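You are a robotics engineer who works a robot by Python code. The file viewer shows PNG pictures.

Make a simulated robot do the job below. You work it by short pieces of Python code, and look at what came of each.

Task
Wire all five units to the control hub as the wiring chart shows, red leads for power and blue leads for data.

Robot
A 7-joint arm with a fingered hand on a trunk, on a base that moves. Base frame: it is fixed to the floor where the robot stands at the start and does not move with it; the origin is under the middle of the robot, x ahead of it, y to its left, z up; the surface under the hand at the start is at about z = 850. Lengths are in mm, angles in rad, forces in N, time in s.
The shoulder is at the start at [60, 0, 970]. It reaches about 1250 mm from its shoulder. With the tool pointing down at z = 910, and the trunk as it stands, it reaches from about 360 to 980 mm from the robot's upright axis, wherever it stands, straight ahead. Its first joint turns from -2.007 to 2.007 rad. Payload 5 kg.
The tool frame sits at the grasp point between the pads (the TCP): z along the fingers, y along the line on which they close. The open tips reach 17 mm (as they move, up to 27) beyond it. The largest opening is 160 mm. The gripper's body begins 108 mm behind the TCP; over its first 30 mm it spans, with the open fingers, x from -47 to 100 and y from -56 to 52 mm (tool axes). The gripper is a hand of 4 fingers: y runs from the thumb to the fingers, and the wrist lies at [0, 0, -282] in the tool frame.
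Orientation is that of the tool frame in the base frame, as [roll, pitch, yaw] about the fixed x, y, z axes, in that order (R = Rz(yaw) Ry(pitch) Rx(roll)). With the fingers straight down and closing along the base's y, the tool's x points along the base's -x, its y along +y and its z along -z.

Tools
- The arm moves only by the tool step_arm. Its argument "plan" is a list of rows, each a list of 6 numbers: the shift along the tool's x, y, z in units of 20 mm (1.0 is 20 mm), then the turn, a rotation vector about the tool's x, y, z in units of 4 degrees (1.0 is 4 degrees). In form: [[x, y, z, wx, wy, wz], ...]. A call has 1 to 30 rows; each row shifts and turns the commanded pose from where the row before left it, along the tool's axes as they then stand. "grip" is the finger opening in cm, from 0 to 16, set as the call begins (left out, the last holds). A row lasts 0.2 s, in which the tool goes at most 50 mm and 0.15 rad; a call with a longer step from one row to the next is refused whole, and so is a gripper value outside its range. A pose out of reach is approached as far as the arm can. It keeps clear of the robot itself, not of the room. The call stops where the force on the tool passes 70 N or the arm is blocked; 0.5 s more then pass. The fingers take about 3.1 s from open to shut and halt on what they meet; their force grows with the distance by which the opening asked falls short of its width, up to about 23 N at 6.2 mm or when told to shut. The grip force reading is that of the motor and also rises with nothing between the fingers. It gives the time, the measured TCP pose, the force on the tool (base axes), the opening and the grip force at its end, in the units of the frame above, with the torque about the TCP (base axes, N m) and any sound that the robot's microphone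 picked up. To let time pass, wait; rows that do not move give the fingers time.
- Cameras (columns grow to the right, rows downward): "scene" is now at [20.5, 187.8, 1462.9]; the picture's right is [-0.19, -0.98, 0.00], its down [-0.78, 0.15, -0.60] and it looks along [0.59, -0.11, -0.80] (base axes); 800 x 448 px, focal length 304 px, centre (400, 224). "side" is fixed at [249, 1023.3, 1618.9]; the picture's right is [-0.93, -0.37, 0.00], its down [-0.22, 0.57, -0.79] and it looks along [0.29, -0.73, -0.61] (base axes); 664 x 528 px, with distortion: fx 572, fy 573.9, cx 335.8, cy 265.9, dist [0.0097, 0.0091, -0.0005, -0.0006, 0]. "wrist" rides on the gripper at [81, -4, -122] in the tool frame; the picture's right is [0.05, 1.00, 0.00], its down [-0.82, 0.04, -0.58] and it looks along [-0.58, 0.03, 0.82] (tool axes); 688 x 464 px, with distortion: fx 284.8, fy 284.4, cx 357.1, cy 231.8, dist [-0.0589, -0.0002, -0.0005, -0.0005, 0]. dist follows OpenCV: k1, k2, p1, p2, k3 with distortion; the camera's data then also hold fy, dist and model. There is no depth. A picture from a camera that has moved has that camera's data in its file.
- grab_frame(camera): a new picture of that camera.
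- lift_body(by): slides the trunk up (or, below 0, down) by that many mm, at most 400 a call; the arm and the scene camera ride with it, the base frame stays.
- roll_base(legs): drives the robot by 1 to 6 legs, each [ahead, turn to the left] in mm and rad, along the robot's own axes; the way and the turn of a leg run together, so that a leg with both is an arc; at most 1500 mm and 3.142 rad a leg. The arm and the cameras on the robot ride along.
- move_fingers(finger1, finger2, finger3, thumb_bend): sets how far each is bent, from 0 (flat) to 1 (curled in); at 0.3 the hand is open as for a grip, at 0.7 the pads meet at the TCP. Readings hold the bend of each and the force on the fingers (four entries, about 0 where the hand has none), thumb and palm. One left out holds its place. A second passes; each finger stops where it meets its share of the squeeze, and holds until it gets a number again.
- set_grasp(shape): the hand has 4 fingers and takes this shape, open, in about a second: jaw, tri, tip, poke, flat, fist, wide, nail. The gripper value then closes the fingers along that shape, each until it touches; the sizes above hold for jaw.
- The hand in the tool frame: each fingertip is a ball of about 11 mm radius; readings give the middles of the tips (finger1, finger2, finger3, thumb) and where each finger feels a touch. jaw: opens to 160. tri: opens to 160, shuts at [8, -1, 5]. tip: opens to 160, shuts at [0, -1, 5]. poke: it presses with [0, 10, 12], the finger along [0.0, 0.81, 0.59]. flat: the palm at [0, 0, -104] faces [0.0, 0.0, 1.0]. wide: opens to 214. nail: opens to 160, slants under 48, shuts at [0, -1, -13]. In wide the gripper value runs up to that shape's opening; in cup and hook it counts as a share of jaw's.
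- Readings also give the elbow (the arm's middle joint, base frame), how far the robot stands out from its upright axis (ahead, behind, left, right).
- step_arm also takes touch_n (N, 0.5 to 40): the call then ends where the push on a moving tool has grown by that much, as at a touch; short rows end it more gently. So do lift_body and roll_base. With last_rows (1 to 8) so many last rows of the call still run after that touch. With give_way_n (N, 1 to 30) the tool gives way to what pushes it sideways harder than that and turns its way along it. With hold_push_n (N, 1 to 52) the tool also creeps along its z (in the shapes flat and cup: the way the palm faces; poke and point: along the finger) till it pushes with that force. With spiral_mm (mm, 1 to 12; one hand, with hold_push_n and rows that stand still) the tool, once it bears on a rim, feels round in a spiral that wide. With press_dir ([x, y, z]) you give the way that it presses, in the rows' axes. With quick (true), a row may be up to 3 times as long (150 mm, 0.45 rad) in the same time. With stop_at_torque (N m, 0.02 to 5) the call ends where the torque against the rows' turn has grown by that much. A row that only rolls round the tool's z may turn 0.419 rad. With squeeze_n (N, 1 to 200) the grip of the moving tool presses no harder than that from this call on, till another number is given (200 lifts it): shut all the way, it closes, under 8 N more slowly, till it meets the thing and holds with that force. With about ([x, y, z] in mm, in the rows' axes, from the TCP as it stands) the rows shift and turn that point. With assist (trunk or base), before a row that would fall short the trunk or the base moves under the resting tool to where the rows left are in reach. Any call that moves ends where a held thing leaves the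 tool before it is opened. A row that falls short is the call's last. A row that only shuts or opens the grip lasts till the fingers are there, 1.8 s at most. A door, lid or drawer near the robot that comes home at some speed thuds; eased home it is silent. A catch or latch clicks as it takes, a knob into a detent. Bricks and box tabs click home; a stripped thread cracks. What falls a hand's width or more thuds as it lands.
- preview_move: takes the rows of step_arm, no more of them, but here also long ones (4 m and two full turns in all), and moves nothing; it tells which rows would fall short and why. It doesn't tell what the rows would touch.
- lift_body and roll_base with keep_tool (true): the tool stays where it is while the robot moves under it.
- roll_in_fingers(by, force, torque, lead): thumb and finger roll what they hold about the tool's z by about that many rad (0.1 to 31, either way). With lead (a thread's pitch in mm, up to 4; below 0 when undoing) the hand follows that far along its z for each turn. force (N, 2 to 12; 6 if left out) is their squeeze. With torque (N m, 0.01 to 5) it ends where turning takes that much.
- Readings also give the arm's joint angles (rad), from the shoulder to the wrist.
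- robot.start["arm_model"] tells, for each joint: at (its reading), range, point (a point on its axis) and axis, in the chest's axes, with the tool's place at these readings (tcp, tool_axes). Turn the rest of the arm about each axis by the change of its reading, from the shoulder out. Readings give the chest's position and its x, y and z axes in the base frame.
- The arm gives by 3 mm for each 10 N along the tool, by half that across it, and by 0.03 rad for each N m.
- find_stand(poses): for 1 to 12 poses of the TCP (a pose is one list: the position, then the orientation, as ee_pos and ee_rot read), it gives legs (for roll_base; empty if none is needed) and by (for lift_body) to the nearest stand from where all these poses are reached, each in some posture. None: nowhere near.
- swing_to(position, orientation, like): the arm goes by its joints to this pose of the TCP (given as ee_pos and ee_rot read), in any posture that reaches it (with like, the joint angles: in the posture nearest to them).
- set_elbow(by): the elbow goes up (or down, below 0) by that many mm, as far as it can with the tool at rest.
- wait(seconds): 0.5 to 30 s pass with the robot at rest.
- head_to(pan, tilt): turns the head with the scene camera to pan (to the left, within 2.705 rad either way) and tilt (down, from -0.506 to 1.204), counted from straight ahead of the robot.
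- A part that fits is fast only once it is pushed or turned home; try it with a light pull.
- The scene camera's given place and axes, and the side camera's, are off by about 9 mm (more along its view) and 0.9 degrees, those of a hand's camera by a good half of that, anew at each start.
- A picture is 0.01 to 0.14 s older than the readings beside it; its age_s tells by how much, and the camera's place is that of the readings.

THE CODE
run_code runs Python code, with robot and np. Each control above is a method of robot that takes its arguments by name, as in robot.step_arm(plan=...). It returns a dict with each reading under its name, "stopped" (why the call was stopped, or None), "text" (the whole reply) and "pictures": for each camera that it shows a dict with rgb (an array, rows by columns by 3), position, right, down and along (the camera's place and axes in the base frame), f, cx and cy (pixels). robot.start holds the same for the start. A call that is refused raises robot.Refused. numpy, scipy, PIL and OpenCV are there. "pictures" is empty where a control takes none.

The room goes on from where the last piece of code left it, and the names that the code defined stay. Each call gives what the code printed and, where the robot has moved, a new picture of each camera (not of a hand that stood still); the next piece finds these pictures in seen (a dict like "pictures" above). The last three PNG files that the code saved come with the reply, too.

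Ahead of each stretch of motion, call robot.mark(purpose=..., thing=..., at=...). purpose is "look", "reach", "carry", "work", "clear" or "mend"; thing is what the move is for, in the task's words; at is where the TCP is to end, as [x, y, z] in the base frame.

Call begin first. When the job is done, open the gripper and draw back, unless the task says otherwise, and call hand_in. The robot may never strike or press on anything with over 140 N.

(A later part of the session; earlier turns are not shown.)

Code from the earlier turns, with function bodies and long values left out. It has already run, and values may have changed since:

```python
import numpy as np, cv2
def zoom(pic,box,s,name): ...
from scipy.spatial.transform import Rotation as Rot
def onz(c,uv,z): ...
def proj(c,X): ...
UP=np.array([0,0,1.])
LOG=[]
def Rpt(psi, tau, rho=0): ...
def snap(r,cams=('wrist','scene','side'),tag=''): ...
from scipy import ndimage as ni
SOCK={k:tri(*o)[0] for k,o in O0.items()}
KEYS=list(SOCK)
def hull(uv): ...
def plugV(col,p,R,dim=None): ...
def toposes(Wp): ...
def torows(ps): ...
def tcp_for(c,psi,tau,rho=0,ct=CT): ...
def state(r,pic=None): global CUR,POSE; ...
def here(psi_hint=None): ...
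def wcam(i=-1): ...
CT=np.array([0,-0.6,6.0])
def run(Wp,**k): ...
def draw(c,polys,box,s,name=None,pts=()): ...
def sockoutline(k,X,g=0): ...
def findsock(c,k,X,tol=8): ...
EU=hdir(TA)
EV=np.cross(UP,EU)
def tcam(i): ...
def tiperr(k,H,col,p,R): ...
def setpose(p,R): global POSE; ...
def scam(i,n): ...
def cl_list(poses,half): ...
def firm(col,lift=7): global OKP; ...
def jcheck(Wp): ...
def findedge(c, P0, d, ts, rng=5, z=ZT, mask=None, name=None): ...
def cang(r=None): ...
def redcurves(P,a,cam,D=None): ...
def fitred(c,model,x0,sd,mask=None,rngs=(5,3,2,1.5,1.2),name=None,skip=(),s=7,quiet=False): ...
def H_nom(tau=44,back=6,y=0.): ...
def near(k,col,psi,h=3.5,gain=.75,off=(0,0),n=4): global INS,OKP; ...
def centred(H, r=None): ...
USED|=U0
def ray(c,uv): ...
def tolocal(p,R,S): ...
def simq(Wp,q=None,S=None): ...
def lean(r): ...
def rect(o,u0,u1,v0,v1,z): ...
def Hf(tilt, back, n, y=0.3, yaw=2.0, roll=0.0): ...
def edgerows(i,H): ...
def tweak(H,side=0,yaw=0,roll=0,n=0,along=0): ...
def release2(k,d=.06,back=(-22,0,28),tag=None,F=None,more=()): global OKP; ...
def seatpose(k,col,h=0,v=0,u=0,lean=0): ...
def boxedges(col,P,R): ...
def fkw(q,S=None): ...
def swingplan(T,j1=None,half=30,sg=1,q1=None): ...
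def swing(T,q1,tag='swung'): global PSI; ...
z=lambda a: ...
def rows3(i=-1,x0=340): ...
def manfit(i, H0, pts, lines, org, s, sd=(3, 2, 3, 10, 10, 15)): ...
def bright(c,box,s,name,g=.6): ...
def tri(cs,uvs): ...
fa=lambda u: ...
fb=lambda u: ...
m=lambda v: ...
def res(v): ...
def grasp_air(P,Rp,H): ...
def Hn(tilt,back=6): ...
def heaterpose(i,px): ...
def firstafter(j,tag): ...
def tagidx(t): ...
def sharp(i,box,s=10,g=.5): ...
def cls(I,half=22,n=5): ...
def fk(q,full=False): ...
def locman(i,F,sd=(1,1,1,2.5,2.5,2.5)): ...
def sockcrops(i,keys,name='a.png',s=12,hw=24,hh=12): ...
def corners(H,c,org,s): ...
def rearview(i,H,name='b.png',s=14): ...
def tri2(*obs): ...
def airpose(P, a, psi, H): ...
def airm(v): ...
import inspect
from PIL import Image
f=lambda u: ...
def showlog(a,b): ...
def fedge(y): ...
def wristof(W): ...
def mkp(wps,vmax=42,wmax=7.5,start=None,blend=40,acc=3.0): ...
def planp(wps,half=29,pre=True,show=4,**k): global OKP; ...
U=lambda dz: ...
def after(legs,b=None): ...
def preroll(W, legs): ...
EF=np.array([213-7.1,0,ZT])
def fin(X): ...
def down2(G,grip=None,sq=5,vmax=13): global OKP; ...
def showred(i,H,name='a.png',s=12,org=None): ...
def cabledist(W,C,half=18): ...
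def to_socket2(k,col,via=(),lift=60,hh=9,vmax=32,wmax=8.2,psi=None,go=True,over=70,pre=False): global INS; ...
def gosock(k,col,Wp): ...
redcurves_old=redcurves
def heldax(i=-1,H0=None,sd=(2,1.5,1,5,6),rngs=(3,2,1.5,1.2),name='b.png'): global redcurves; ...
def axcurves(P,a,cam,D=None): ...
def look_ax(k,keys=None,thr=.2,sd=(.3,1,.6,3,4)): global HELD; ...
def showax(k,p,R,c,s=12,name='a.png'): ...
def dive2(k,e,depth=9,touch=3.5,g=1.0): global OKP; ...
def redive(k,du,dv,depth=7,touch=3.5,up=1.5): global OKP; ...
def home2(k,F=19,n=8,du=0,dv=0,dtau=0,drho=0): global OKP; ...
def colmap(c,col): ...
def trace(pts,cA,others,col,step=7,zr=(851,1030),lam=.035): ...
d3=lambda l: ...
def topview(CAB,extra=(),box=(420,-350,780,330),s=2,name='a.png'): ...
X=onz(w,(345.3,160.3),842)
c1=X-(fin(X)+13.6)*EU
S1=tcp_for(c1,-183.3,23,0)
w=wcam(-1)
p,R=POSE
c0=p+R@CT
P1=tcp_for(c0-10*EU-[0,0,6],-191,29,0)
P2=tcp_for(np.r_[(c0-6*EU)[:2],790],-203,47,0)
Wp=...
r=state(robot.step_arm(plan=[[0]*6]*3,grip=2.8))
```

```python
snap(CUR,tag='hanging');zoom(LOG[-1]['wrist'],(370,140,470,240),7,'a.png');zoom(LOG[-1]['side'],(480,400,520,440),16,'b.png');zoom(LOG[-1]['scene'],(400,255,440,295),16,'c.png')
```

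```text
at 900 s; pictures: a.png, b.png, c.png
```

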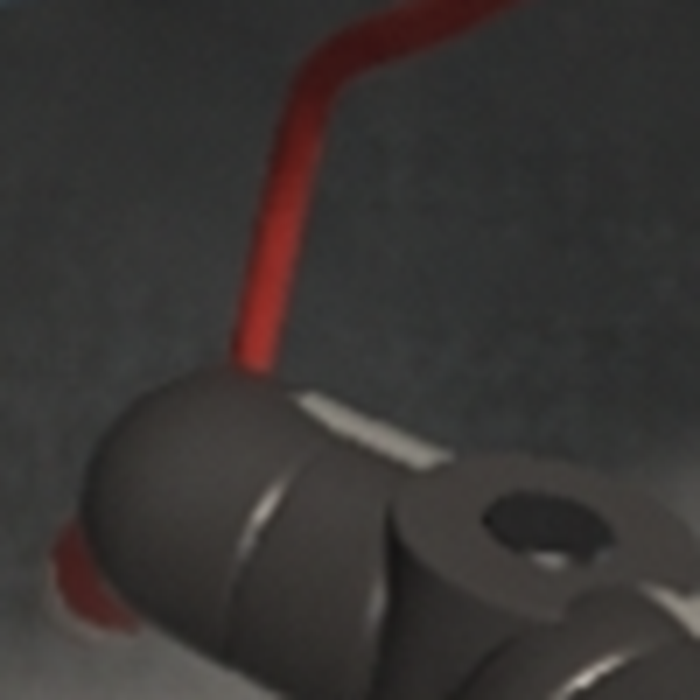

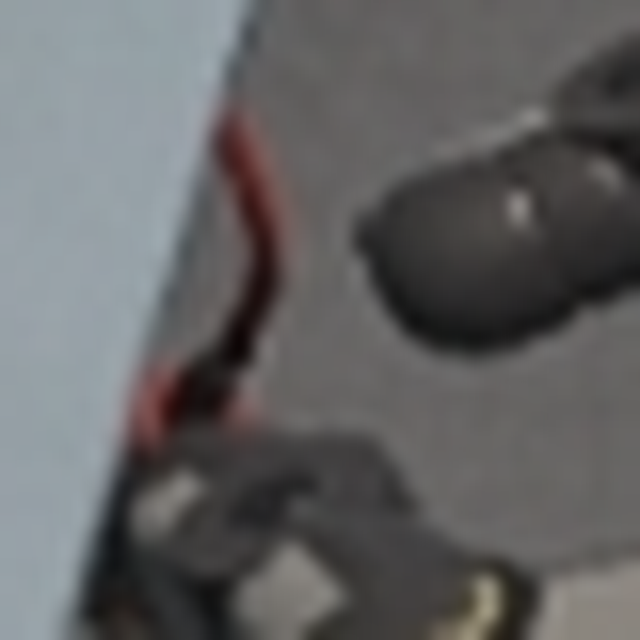

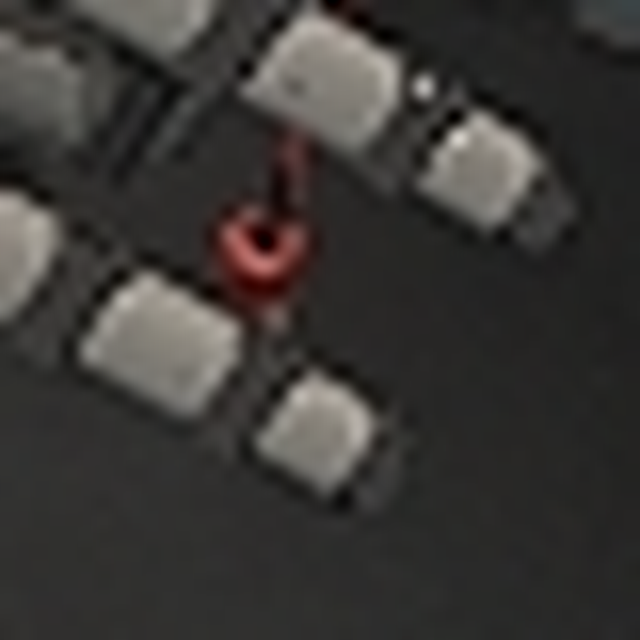

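```python
cs,cn=scam(-1,'side'),scam(-1,'scene')
X,er=tri2((cs,(491.7,425.1)),(cn,(415.9,269.7)));print(X,er,fin(X));w=wcam(-1);print(proj(w,np.array([X,X-[0,0,28]])),POSE[0]+POSE[1]@CT)
import time
ims=[]
for j in range(4):
    g=robot.grab_frame(camera='wrist');h_=robot.grab_frame(camera='scene');print(g['time_s'])
    ims.append(np.vstack([np.array(Image.fromarray(g['pictures']['wrist']['rgb']).crop((360,150,460,250)).resize((300,300),Image.BICUBIC)),np.array(Image.fromarray(h_['pictures']['scene']['rgb']).crop((400,255,440,295)).resize((300,300),Image.BICUBIC))]));time.sleep(.12)
Image.fromarray(np.hstack(ims)).save('a.png')
```

```text
[216.93 301.23 720.03] [3.8, 3.8] -6.434288688449883
[[407.2  202.29]
 [400.67 211.67]] [208.25 350.33 786.88]
Traceback (most recent call last):
  File "code463", line 6, in <module>
    g=robot.grab_frame(camera='wrist');h_=robot.grab_frame(camera='scene');print(g['time_s'])
                                                                                 ~^^^^^^^^^^
KeyError: 'time_s'
at 903 s; pictures: none, as the robot has not moved
```

```python
ims=[]
for j in range(6):
    g=robot.grab_frame(camera='wrist');h_=robot.grab_frame(camera='scene')
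    ims.append(np.vstack([np.array(Image.fromarray(g['pictures']['wrist']['rgb']).crop((360,150,460,250)).resize((240,240),Image.BICUBIC)),np.array(Image.fromarray(h_['pictures']['scene']['rgb']).crop((400,255,440,295)).resize((240,240),Image.BICUBIC))]))
print(g['text'][:200],list(g.keys()),list(g['pictures']['wrist'].keys()))
Image.fromarray(np.hstack(ims)).save('a.png')
```

```text
taken ['stopped', 'text', 'taken', 'pictures'] ['position', 'right', 'down', 'along', 'f', 'cx', 'cy', 'fy', 'dist', 'model', 'age_s', 'rgb']
at 903 s; pictures: a.png
```

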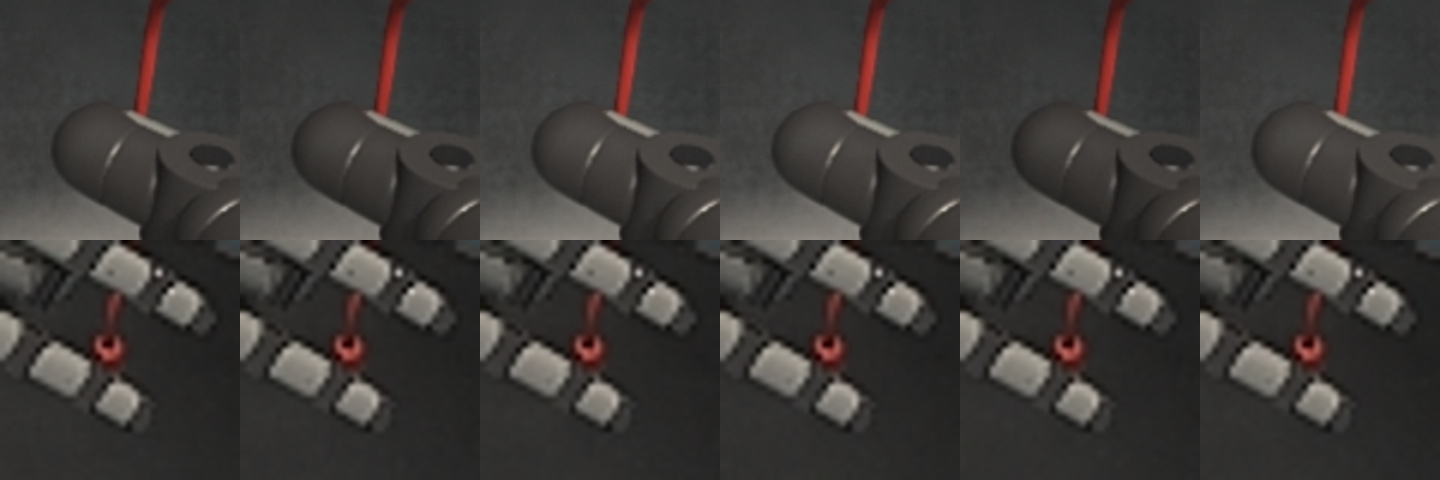

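```python
b=here();c0=b[:3]+Rpt(*b[3:])@CT
Xa=np.array([217,299,713.])-30*EU;A1=tcp_for(c0-24*EU-8*EV-[0,0,12],-198,47,0);A2=tcp_for(Xa,-183.3,48,0)
Wp=planp([A1,A2],28,vmax=18,wmax=5,blend=14,acc=2.5,pre=False);jcheck(Wp)
robot.mark(purpose='reach',thing='red lead',at=(A2[:3]+30*EU).round().tolist())
r=run(Wp,tag='by hanging plug',grip=3.6)
zoom(LOG[-1]['wrist'],(300,110,420,240),6,'a.png')
```

```text
clear: table/thumb 13.4@0, table/f2 34.3@0, table/nail 35.9@0, table/f1 45.4@0
joint margins [0.01 0.93 2.48 0.06 1.57 1.03 1.38] j2min 0.61 ikerr 0.000 end [ 1.27  0.78  0.06  2.51  0.54 -0.98  1.62]
t 904.8 stop None pos [183.3 300.4 717.3] psi/tau/roll [176.7  47.7   0.1] F [-0.1  0.8  1. ] open 35.9 gf 0.0
  bend [0.03, 0.61, 0.01, 0.61] ff [0.0, 0.0, 0.0, 0.0, 0.0, 0.1] tips [-0.1, 27.6, 5.3] [-0.2, -30.1, 3.8] q [ 1.26  0.77  0.06  2.51  0.54 -0.97  1.61]
  miss [-0.03  0.36  1.61  0.1  -0.19  0.11] []
at 905 s; pictures: scene, wrist, side, a.png
```

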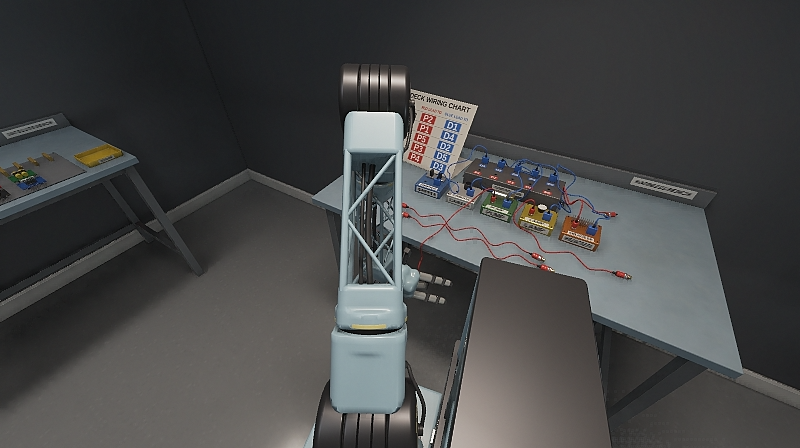

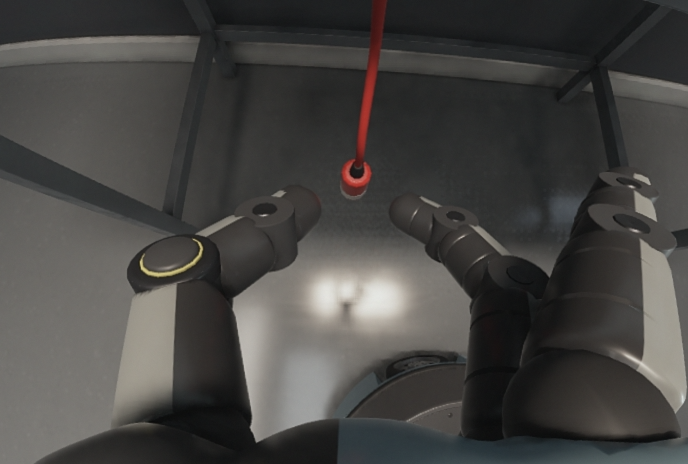

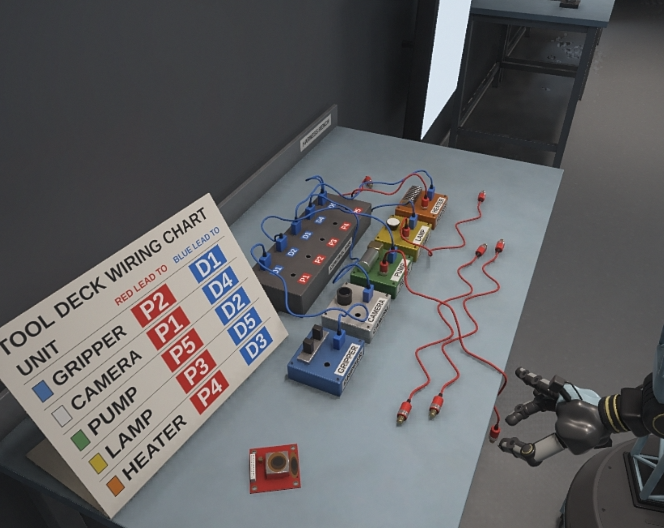

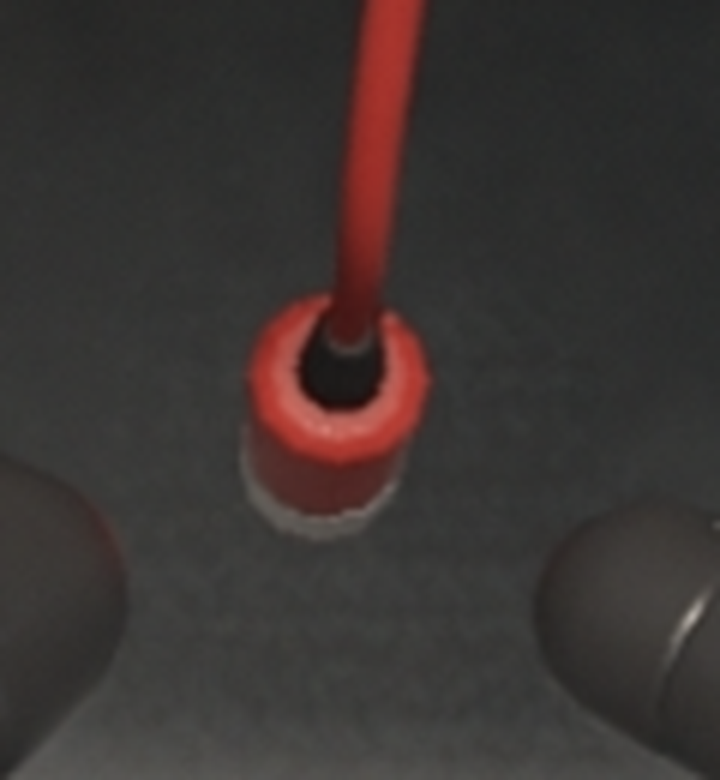

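```python
snap(CUR,tag='by hanging plug')
def airfit(uv,d,i=-1,sd=(6,4,4,8,8),name='a.png'):
    c=tcam(i);o,v=ray(c,np.array(uv,float));Xr=o+v/np.linalg.norm(v)*d;p,R=POSE;a=R.T@-UP;w=np.array([0,-1.,0]);w-=(w@a)*a;w/=np.linalg.norm(w)
    H=(Xr+14*a,np.array([a,w,np.cross(a,w)]).T);global redcurves
    redcurves=axcurves
    try:
        def m(v): return H[0]+H[1]@v[:3],H[1]@Rot.from_rotvec(np.radians([0,v[4],v[3]])).as_matrix()
        v=fitred(c,lambda v:(m(v)[0],m(v)[1][:,0]),np.zeros(5),sd,rngs=(3,2,1.5,1.2));Hh=m(v);showred(i,Hh,name,s=10)
    finally: redcurves=redcurves_old
    P=p+R@Hh[0];a=R@Hh[1][:,0];print('centre',P.round(1),'axis',a.round(3),'rel. pinch',np.round([(P-p-R@CT)@q for q in(EU,EV,UP)],1));return P,a
Pp,ap=airfit((356.2,172.5),152)
cs=scam(-1,'side');p,R=POSE;tp=[p+R@np.array(CUR['fingertips'][k]) for k in(1,3)]
im=draw(cs,[(hull(proj(cs,V)),(255,255,0)) for V in plugV('R',Pp,np.array([ap,np.cross(ap,EU),EU]).T)]+[(proj(cs,t+11*(np.cos(np.linspace(0,6.3,20))[:,None]*cs['right']+np.sin(np.linspace(0,6.3,20))[:,None]*cs['down'])),(0,255,0)) for t in tp],(480,405,535,460),12)
im.save('b.png') if hasattr(im,'save') else Image.fromarray(im).save('b.png')
```

```text
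red fit [ 2.56  0.64  2.33  3.08 -1.69] n 79 err 0.24
origin [332 152]
centre [208.2 300.6 704.7] axis [ 0.03  0.05 -1.  ] rel. pinch [20.4  1.1 -9.2]
at 905 s; pictures: a.png, b.png
```

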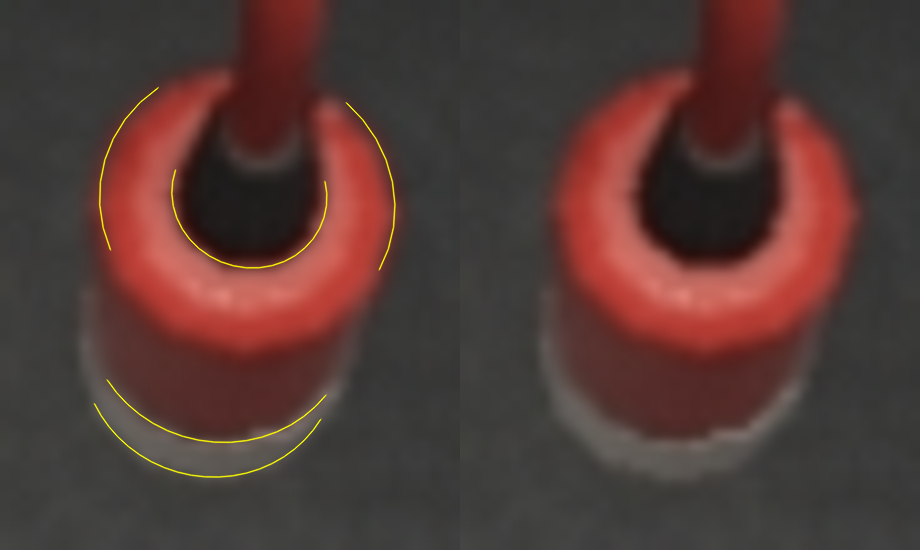

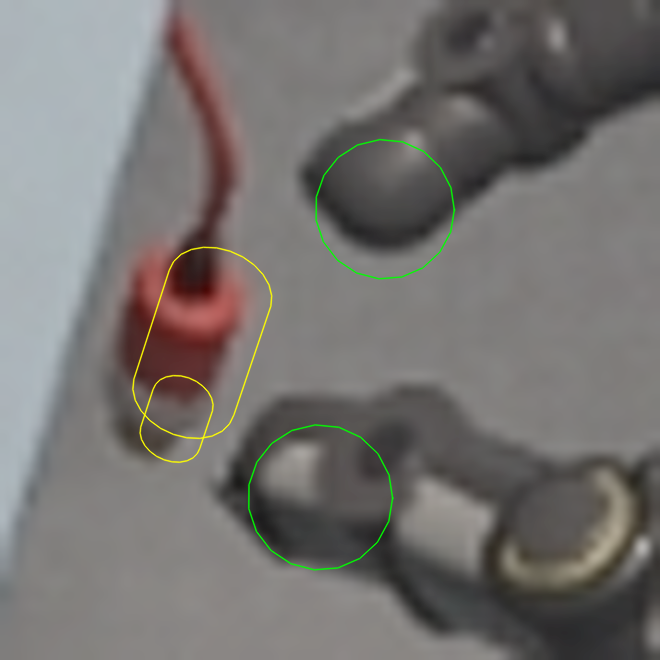

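```python
b=here();T=b+np.r_[22.5*EU+1.1*EV-3.5*UP,0,0,0];OKP=True
Wp=mkp([T],vmax=7,acc=2);r=run(Wp,tag='around plug',grip=2.6)
ims=[]
for j in range(7):
    g=robot.grab_frame(camera='wrist')['pictures']['wrist']['rgb'];im=g[170:240,320:390].astype(float);m=(im[...,0]-im[...,1]>60)&(np.arange(70)[:,None]>22);print(np.round(ni.center_of_mass(m),1),end=' ')
    ims.append(np.array(Image.fromarray(g).crop((320,170,390,250)).resize((210,240),Image.BICUBIC)));time.sleep(.08)
Image.fromarray(np.hstack(ims)).save('b.png');snap(CUR,tag='around plug');zoom(LOG[-1]['wrist'],(300,160,420,260),6,'a.png')
```

```text
t 906.5 stop None pos [205.2 299.4 714. ] psi/tau/roll [176.6  47.7   0.1] F [-0.9  0.2  0. ] open 25.8 gf 0.0
  bend [0.03, 0.64, 0.01, 0.63] ff [0.0, 0.1, 0.0, 0.0, 0.0, 0.1] tips [0.4, 23.3, 6.2] [-0.2, -26.0, 4.2] q [ 1.28  0.78  0.04  2.46  0.52 -0.94  1.6 ]
  miss [ 0.62 -0.23 -1.09 -0.07 -0.14  0.  ] []
[39.4 36.7] [39.6 36.8] [39.4 36.7] [39.8 36.6] [39.7 36.7] [39.9 36.5] [39.6 36.8]
at 907 s; pictures: scene, wrist, side, b.png, a.png
```

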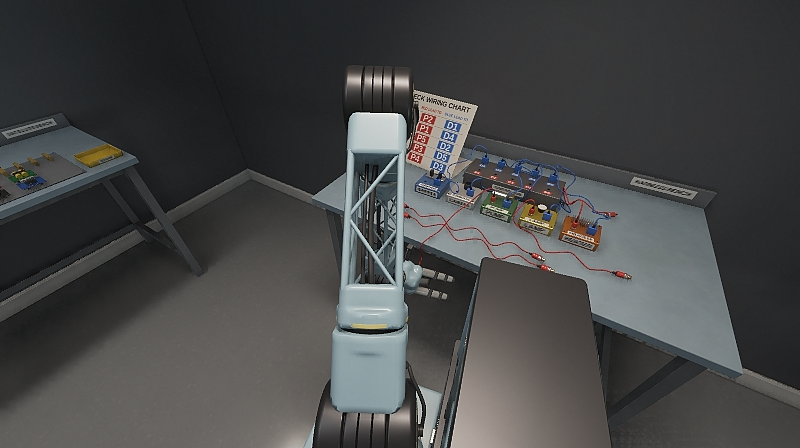

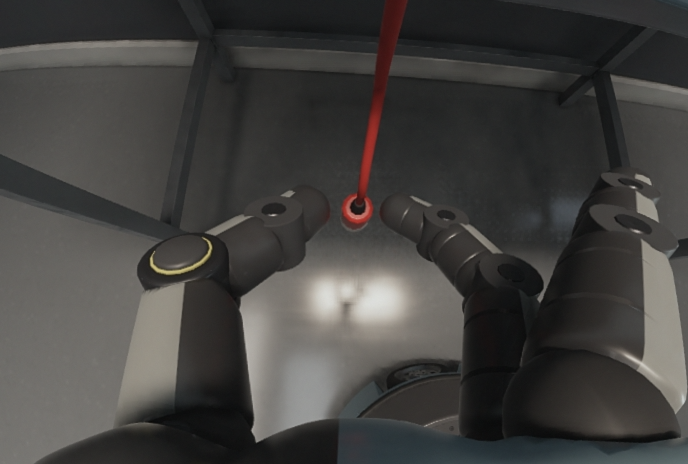

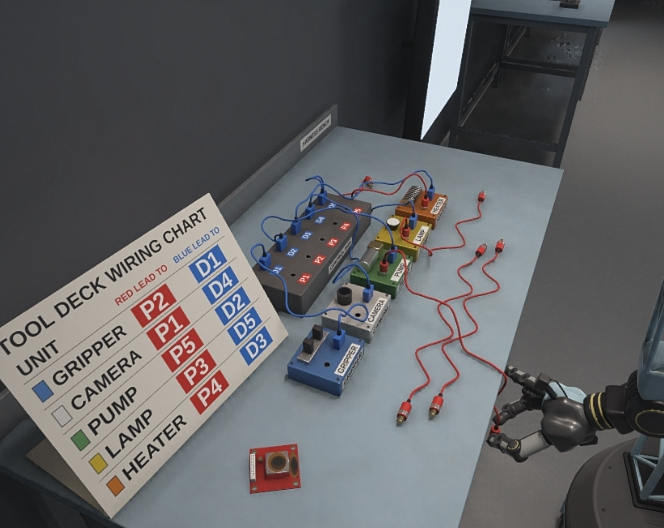

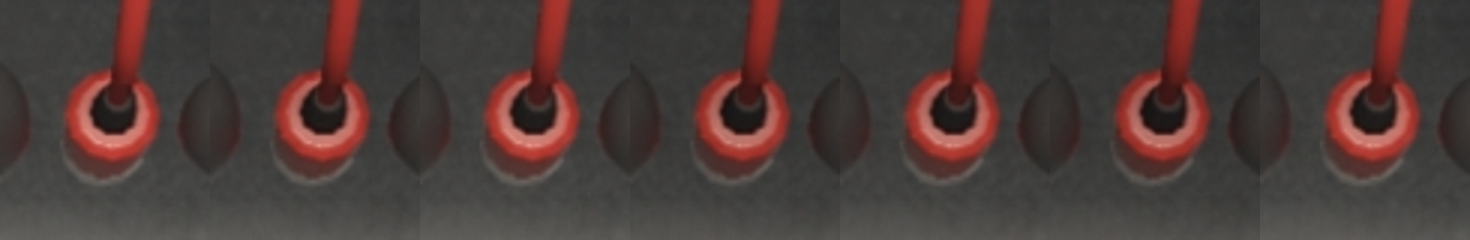

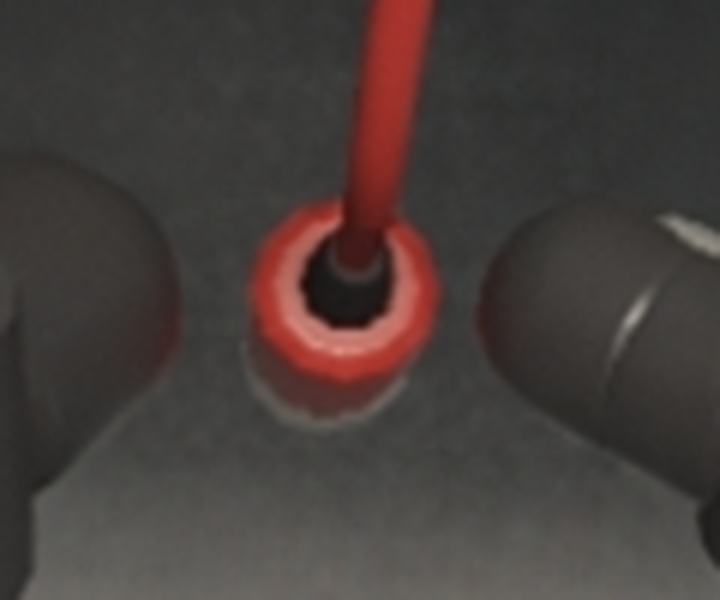

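```python
Pp,ap=airfit((357,208),146);p,R=POSE
m=(np.array(CUR['fingertips'][1])+CUR['fingertips'][3])/2;mt=p+R@np.array([0,-1.2,4.4]);print('rel. firm pinch',np.round([(Pp-mt)@q for q in(EU,EV,UP)],1))
```

```text
red fit [ 0.26  0.48  0.92  2.72 -0.88] n 76 err 0.20
origin [333 187]
centre [210.7 299.9 701.6] axis [ 0.02  0.05 -1.  ] rel. pinch [-0.1 -0.3 -7.7]
rel. firm pinch [ 1.1 -0.9 -8.8]
at 907 s; pictures: a.png
```

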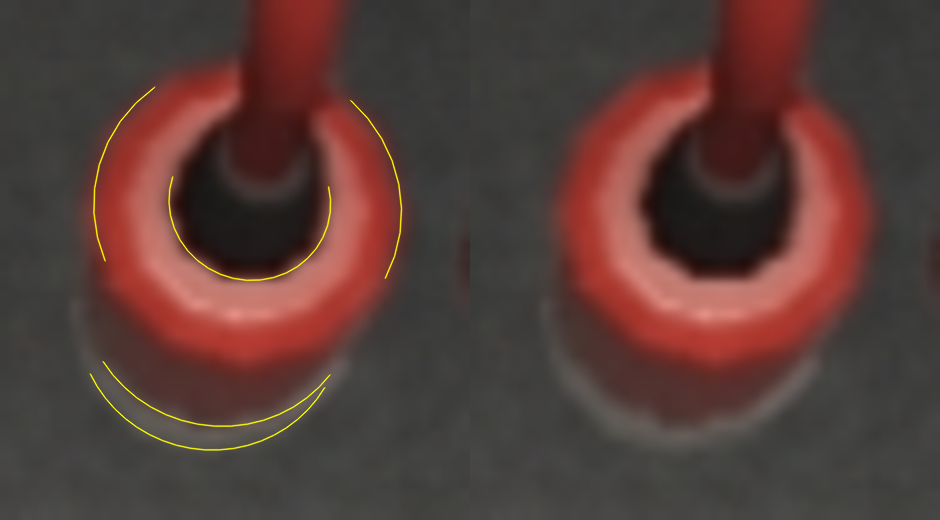

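```python
b=here();OKP=True
r=run(np.array([b,b+np.r_[.5*EU-.4*EV-1.2*UP,0,0,0],b+np.r_[.8*EU-.6*EV-2*UP,0,0,0]]),pics=False,quiet=True)
r=state(robot.step_arm(plan=[[0]*6],grip=0,squeeze_n=6));cang()
robot.mark(purpose='carry',thing='red lead',at=(here()[:3]+[0,0,7]).round().tolist())
r=firm('R',7);cang();HELD=heldax(-1,tweak(H_nom(-41,7,-1.5),yaw=-2),sd=(3,1.5,1.5,5,6),name='a.png')
```

```text
contact [([0.1, -7.3, 0.0], 0.8), ([0.6, 11.7, 2.3], 11.5)] ff [0.1, 5.7, 0.1, 0.0, 5.6, 0.0] F [0.3, -0.2, -0.2] z 711.8 gap 36.2
t 911.9 stop None pos [205.3 297.5 717.3] psi/tau/roll [176.6  47.7   0.1] F [ 0.09 -0.09 -0.27] open 117.9 gf 19.9
  bend [0.12, 0.68, 0.01, 0.67] ff [0.0, 20.5, 0.0, 0.1, 20.0, 0.0] tips [0.0, 15.4, 5.7] [0.2, -18.4, 4.7] q [ 1.28  0.77  0.04  2.47  0.52 -0.93  1.6 ]
[None, [0.6, 7.2, 6.2], None, [0.8, -8.6, 5.4]]
contact [([0.6, -8.2, 0.5], 5.4), ([0.6, 9.8, 0.7], 5.4)] ff [0.0, 20.5, 0.0, 0.1, 20.0, 0.0] F [0.3, -1.1, 0.5] z 717.3 gap 33.8
red fit [ 1.46  0.37 -0.05  0.45 -1.96] n 65 err 0.11
held [-6.27 -1.97 10.68] tilt 43.0 yaw -2.5 tips [array([ -8.7, -17. ,   0.6]), array([-8.1, 16.8,  0. ])]
origin [330 188]
at 912 s; pictures: scene, wrist, side, a.png
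```

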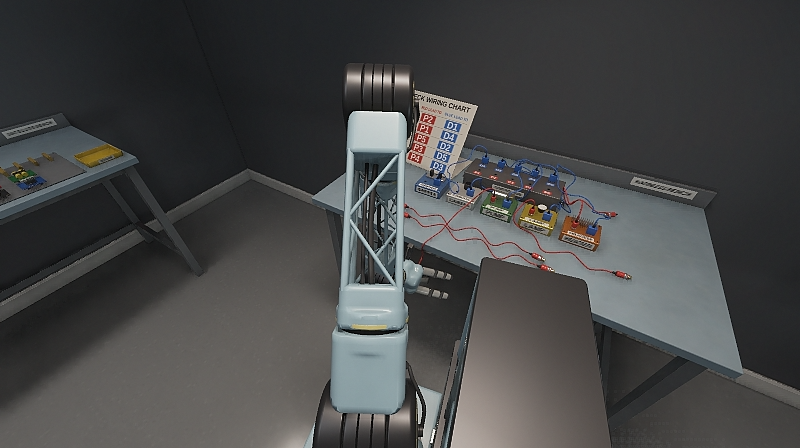

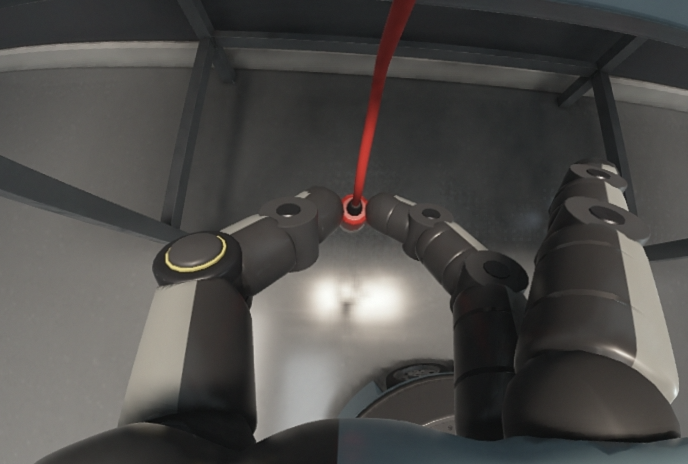

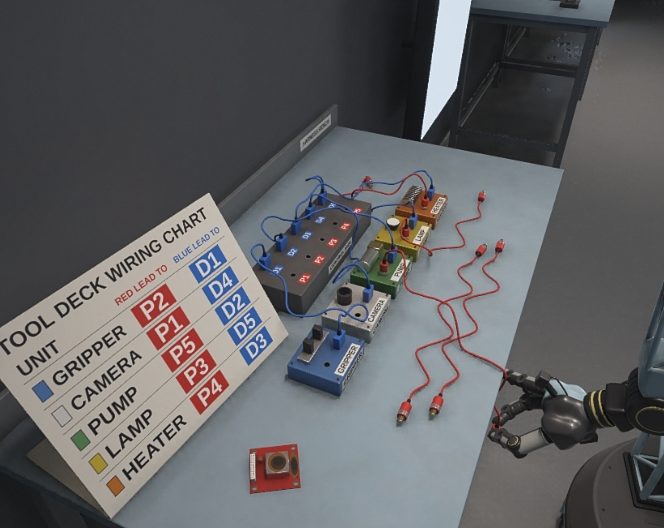

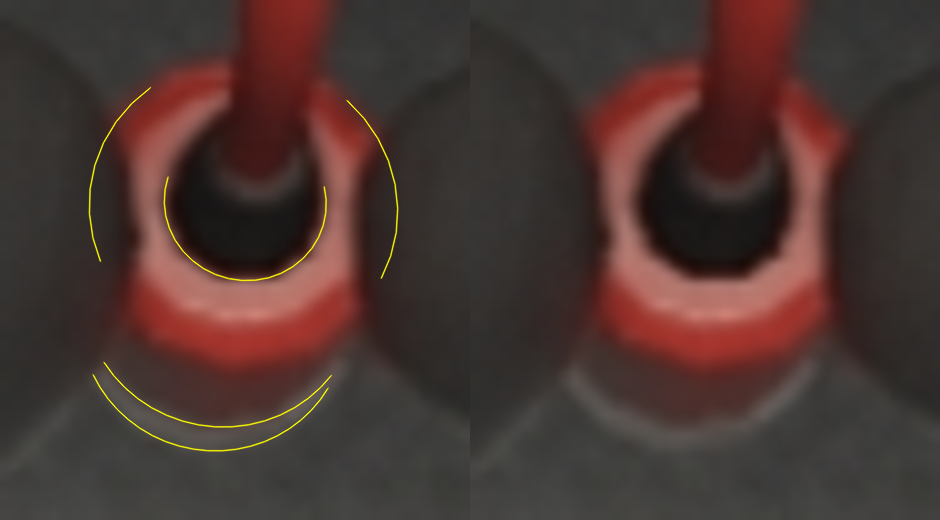

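```python
HELD=tweak(HELD,along=1.5)
b=here()
via=[b+np.r_[-28*EU+30*UP,0,0,0],np.r_[172,285,900,-183,45,0],np.r_[300,170,1010,-190,45,0],np.r_[500,30,1065,-205,47,0]]
Wp=to_socket2('P5','R',psi=-27,go=False,over=85,lift=0,via=via,hh=22,vmax=36)
Q,E=simq(Wp);print(np.round(Q[::3],2));print(len(Wp))
t=robot.preview_move(plan=torows(toposes(Wp[np.r_[0:len(Wp)-5,len(Wp)-1]][:31])))['text'].split('\n')[0];print(t);OKP='every row' in t
r=gosock('P5','R',Wp);e=look_ax('P5')
```

```text
clear: table/f1 27.9@4, table/nail 32.7@5, table/f2 36.1@5, table/thumb 36.1@5
ins [ 629.57  -26.    970.57 -207.     47.04    2.45] [(np.float64(8.1), 'hub', 'nail'), (np.float64(21.0), 'feat h', 'f3'), (np.float64(33.2), 'unit h', 'f3'), (np.float64(33.8), 'plug D5', 'nail')]
joint margins [0.   0.46 1.86 0.   0.73 1.08 1.41] j2min 0.15 ikerr 0.018 end [ 1.89  0.76  0.14  1.38  2.04 -0.44 -0.32]
31 rows
[[ 1.28  0.77  0.04  2.47  0.52 -0.93  1.6 ]
 [ 1.25  0.61  0.05  2.55  0.59 -0.86  1.56]
 [ 1.88  0.38  0.71  2.57  0.93 -0.75  1.03]
 [ 1.95  0.19  0.59  2.48  1.03 -0.47  0.85]
 [ 1.95  0.15  0.43  2.32  1.32 -0.31  0.49]
 [ 1.95  0.24  0.34  2.12  1.62 -0.32  0.16]
 [ 1.95  0.35  0.27  1.89  1.86 -0.38 -0.09]
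 [ 1.95  0.51  0.24  1.62  2.04 -0.46 -0.3 ]
 [ 1.95  0.71  0.24  1.33  2.13 -0.54 -0.47]
 [ 1.9   0.76  0.15  1.37  2.05 -0.46 -0.34]
 [ 1.89  0.76  0.14  1.38  2.04 -0.45 -0.32]]
32
would fall short: row 4, 5, 6 (row 4: joint 4 at its end (1 is at the shoulder); short by 19.0 mm and 0.0 rad; another posture of the arm reaches the last pose; with assist the robot looks for a place from which the rows are in reach)
Traceback (most recent call last):
  File "code470", line 7, in <module>
    r=gosock('P5','R',Wp);e=look_ax('P5')
  File "code443", line 12, in gosock
    r=run(Wp,tag='hover '+k);print(r.get('touch'));return r
  File "code34", line 12, in run
    if not OKP: raise RuntimeError('preview not clean')
                ^^^^^^^^^^^^^^^^^^^^^^^^^^^^^^^^^^^^^^^
RuntimeError: preview not clean
at 912 s; pictures: scene, wrist, side
```

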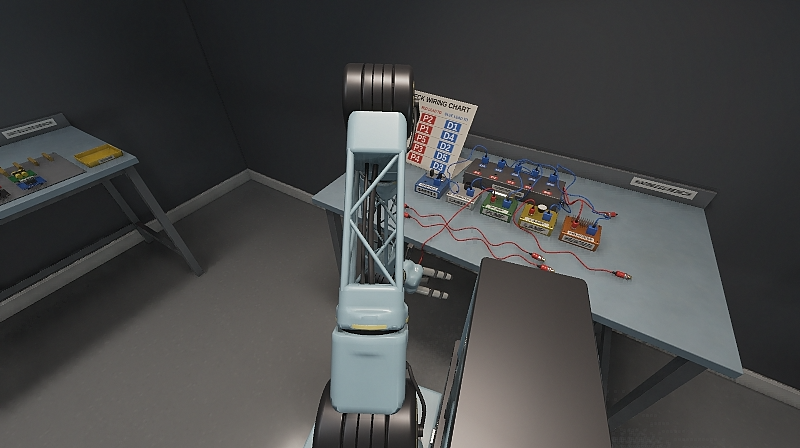

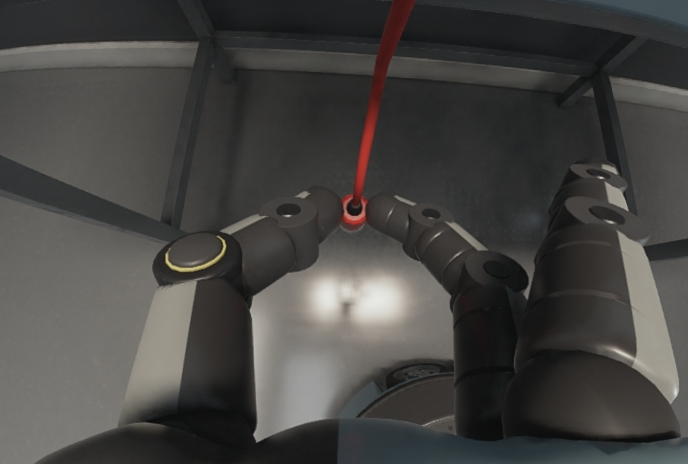

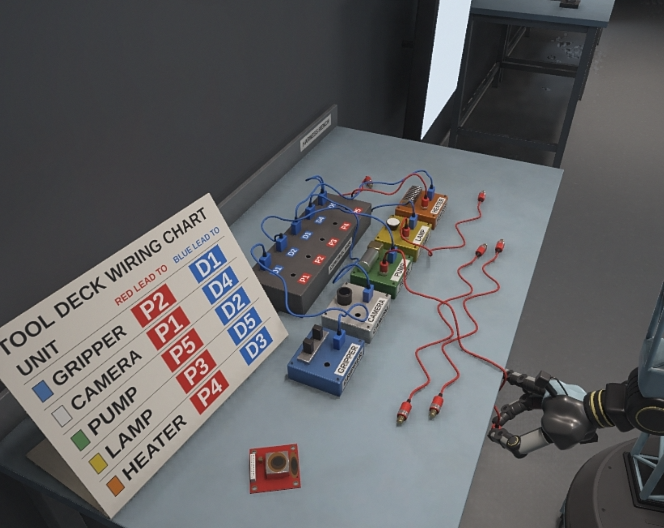

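```python
via=[np.r_[183,298,752,-186,38,0],np.r_[183,290,890,-188,35,0],np.r_[310,170,1005,-194,42,0],np.r_[500,30,1060,-205,47,0]]
Wp=to_socket2('P5','R',psi=-27,go=False,over=85,lift=0,via=via,hh=22,vmax=38)
Q,E=simq(Wp);print(np.round(Q[::3],2));print(len(Wp))
t=robot.preview_move(plan=torows(toposes(Wp[np.r_[0:len(Wp)-5,len(Wp)-1]][:31])))['text'].split('\n')[0];print(t);OKP='every row' in t
r=gosock('P5','R',Wp);e=look_ax('P5')
```

```text
clear: table/f1 23.5@4, table/nail 24.2@5, table/thumb 26.8@5, table/f2 29.7@5
ins [ 629.57  -26.    970.57 -207.     47.04    2.45] [(np.float64(8.1), 'hub', 'nail'), (np.float64(21.0), 'feat h', 'f3'), (np.float64(33.2), 'unit h', 'f3'), (np.float64(33.8), 'plug D5', 'nail')]
joint margins [0.   0.49 2.22 0.09 0.46 1.08 1.41] j2min 0.18 ikerr 0.000 end [ 1.73  0.76 -0.12  1.38  2.34 -0.35 -0.5 ]
29 rows
[[ 1.28  0.77  0.04  2.47  0.52 -0.93  1.6 ]
 [ 1.25  0.53  0.    2.48  0.71 -0.55  1.43]
 [ 1.09  0.25 -0.2   2.45  1.3  -0.29  0.81]
 [ 1.14  0.19 -0.31  2.35  1.57 -0.24  0.41]
 [ 1.26  0.19 -0.34  2.21  1.85 -0.22  0.05]
 [ 1.44  0.3  -0.28  2.    2.1  -0.23 -0.22]
 [ 1.62  0.42 -0.17  1.76  2.27 -0.3  -0.4 ]
 [ 1.77  0.62 -0.04  1.43  2.39 -0.43 -0.59]
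 [ 1.75  0.74 -0.1   1.37  2.36 -0.37 -0.53]
 [ 1.73  0.76 -0.12  1.38  2.34 -0.35 -0.51]]
30
every row is in reach
t 917.9 stop None pos [627.8 -26.7 972.6] psi/tau/roll [153.   47.2   2.3] F [-0.3 -0.2 -0.3] open 117.9 gf 19.3
  bend [0.12, 0.68, 0.01, 0.67] ff [0.0, 19.7, 0.0, 0.0, 19.4, 0.0] tips [0.0, 15.4, 5.7] [0.6, -17.8, 3.3] q [ 1.74  0.76 -0.1   1.38  2.31 -0.35 -0.48]
  miss [-0.07  0.83  0.44 -0.05  0.15 -0.24] []
[None, [1.2, 7.6, 6.4], None, [1.0, -8.7, 5.5]]
locate [ 1.09  0.75  0.77 -0.45  2.02 -1.23] {'P2': (np.float64(0.07), [0.0, 0.0])}
red fit [-0.02 -0.04  0.79  0.35 -0.15] n 66 err 0.16
held [-6.8  -2.05 12.27] tilt 43.1 yaw -2.8 tips [array([-10.3, -17. ,  -0.2]), array([-10.7,  16.3,  -1.5])]
tip rel. socket (u,v,h) [-0.28 -0.46 21.67] lean u,v [0.44 0.31] yaw -23.7
origin [331 188]
at 918 s; pictures: scene, wrist, side, a.png
```

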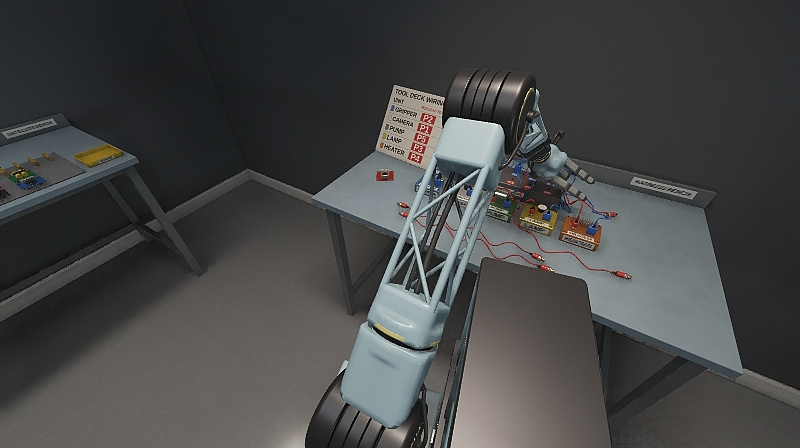

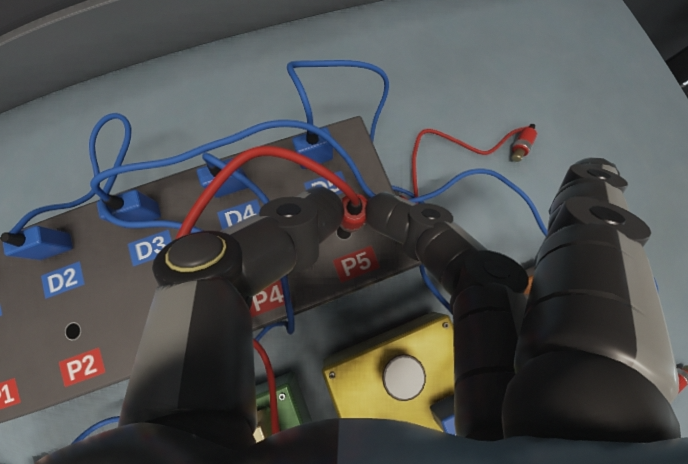

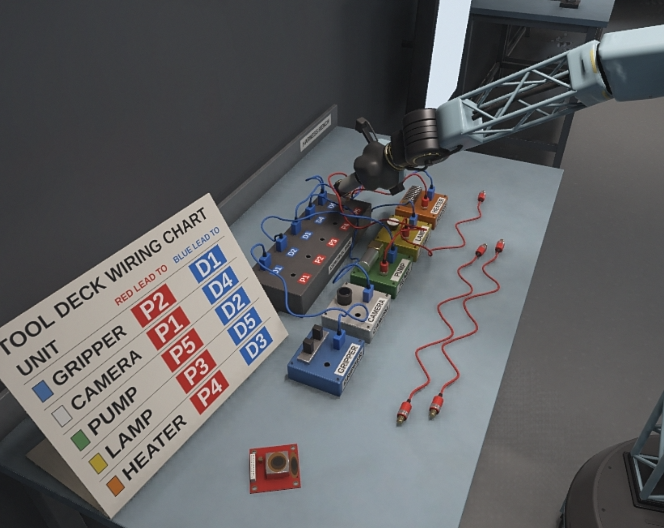

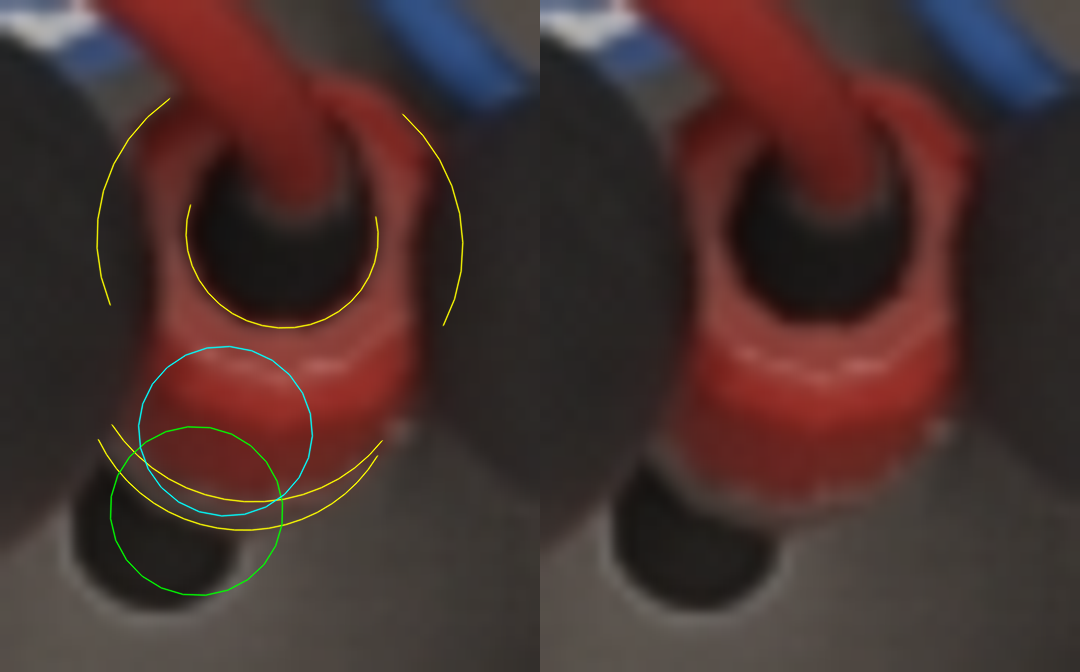

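```python
def locz(k,q,org,s=12,keys=None,i=-1):
    i=i%len(LOG);w=wcam(i);F={}
    for kk in (keys or KEYS):
        if kk in USED or kk==k: continue
        f=findsock(w,kk,SOCK[kk],6)
        if f is not None and f[1]<.15 and cv2.contourArea(proj(w,sockoutline(kk,SOCK[kk])).astype(np.float32))>12: F[kk]=f[0]
    F[k]=(np.array(q,float)+.5)/s-.5+org;print(list(F))
    p,R,c=locman(i,F);setpose(p,R);return p,R,c
HELD=centred(HELD)
p,R,c=locz('P5',(155,527),(331,188));e=tiperr('P5',HELD,'R',p,R)
r=near('P5','R',psi=-27,h=3.5,gain=1,n=5);e=look_ax('P5',sd=(.3,.5,.3,3,4))
```

```text
['P2', 'P5']
locman [ 3.32 -0.18 -1.47 -0.18  2.51 -1.61] [-0.1  0.1  0.3 -0.1]
tip rel. socket (u,v,h) [-1.62 -2.18 24.22] lean u,v [0.44 0.27] yaw -23.7
correction [  2.    2.2 -20.7  -0.   -0.3   0.4] [(np.float64(8.4), 'hub', 'nail'), (np.float64(22.2), 'feat h', 'f3'), (np.float64(33.1), 'plug D5', 'nail')]
t 919.6 stop None pos [630.3 -25.  950.8] psi/tau/roll [152.9  46.8   2.8] F [-0.8 -0.6  0.1] open 117.9 gf 19.5
  bend [0.12, 0.68, 0.01, 0.67] ff [0.0, 19.8, 0.0, 0.0, 19.4, 0.0] tips [0.0, 15.4, 5.7] [0.6, -17.8, 3.3] q [ 1.72  0.79 -0.14  1.38  2.32 -0.33 -0.47]
  miss [ 1.81  0.14 -1.46  0.04 -0.03 -0.05] []
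locate [ 1.73 -0.46 -0.71 -0.24 -0.88 -0.23] {'P2': (np.float64(0.06), [-0.1, 0.0]), 'P3': (np.float64(0.11), [0.2, -0.1])}
red fit [-0.2   0.01  0.99 -0.03 -0.36] n 65 err 0.18
held [-6.69 -2.04 12.1 ] tilt 43.5 yaw -2.8 tips [array([-10.1, -17. ,  -0. ]), array([-10.6,  16.3,  -1.4])]
tip rel. socket (u,v,h) [ 2.09 -2.78  2.86] lean u,v [ 0.36 -0.05] yaw -23.6
origin [331 188]
at 920 s; pictures: scene, wrist, side, a.png
```

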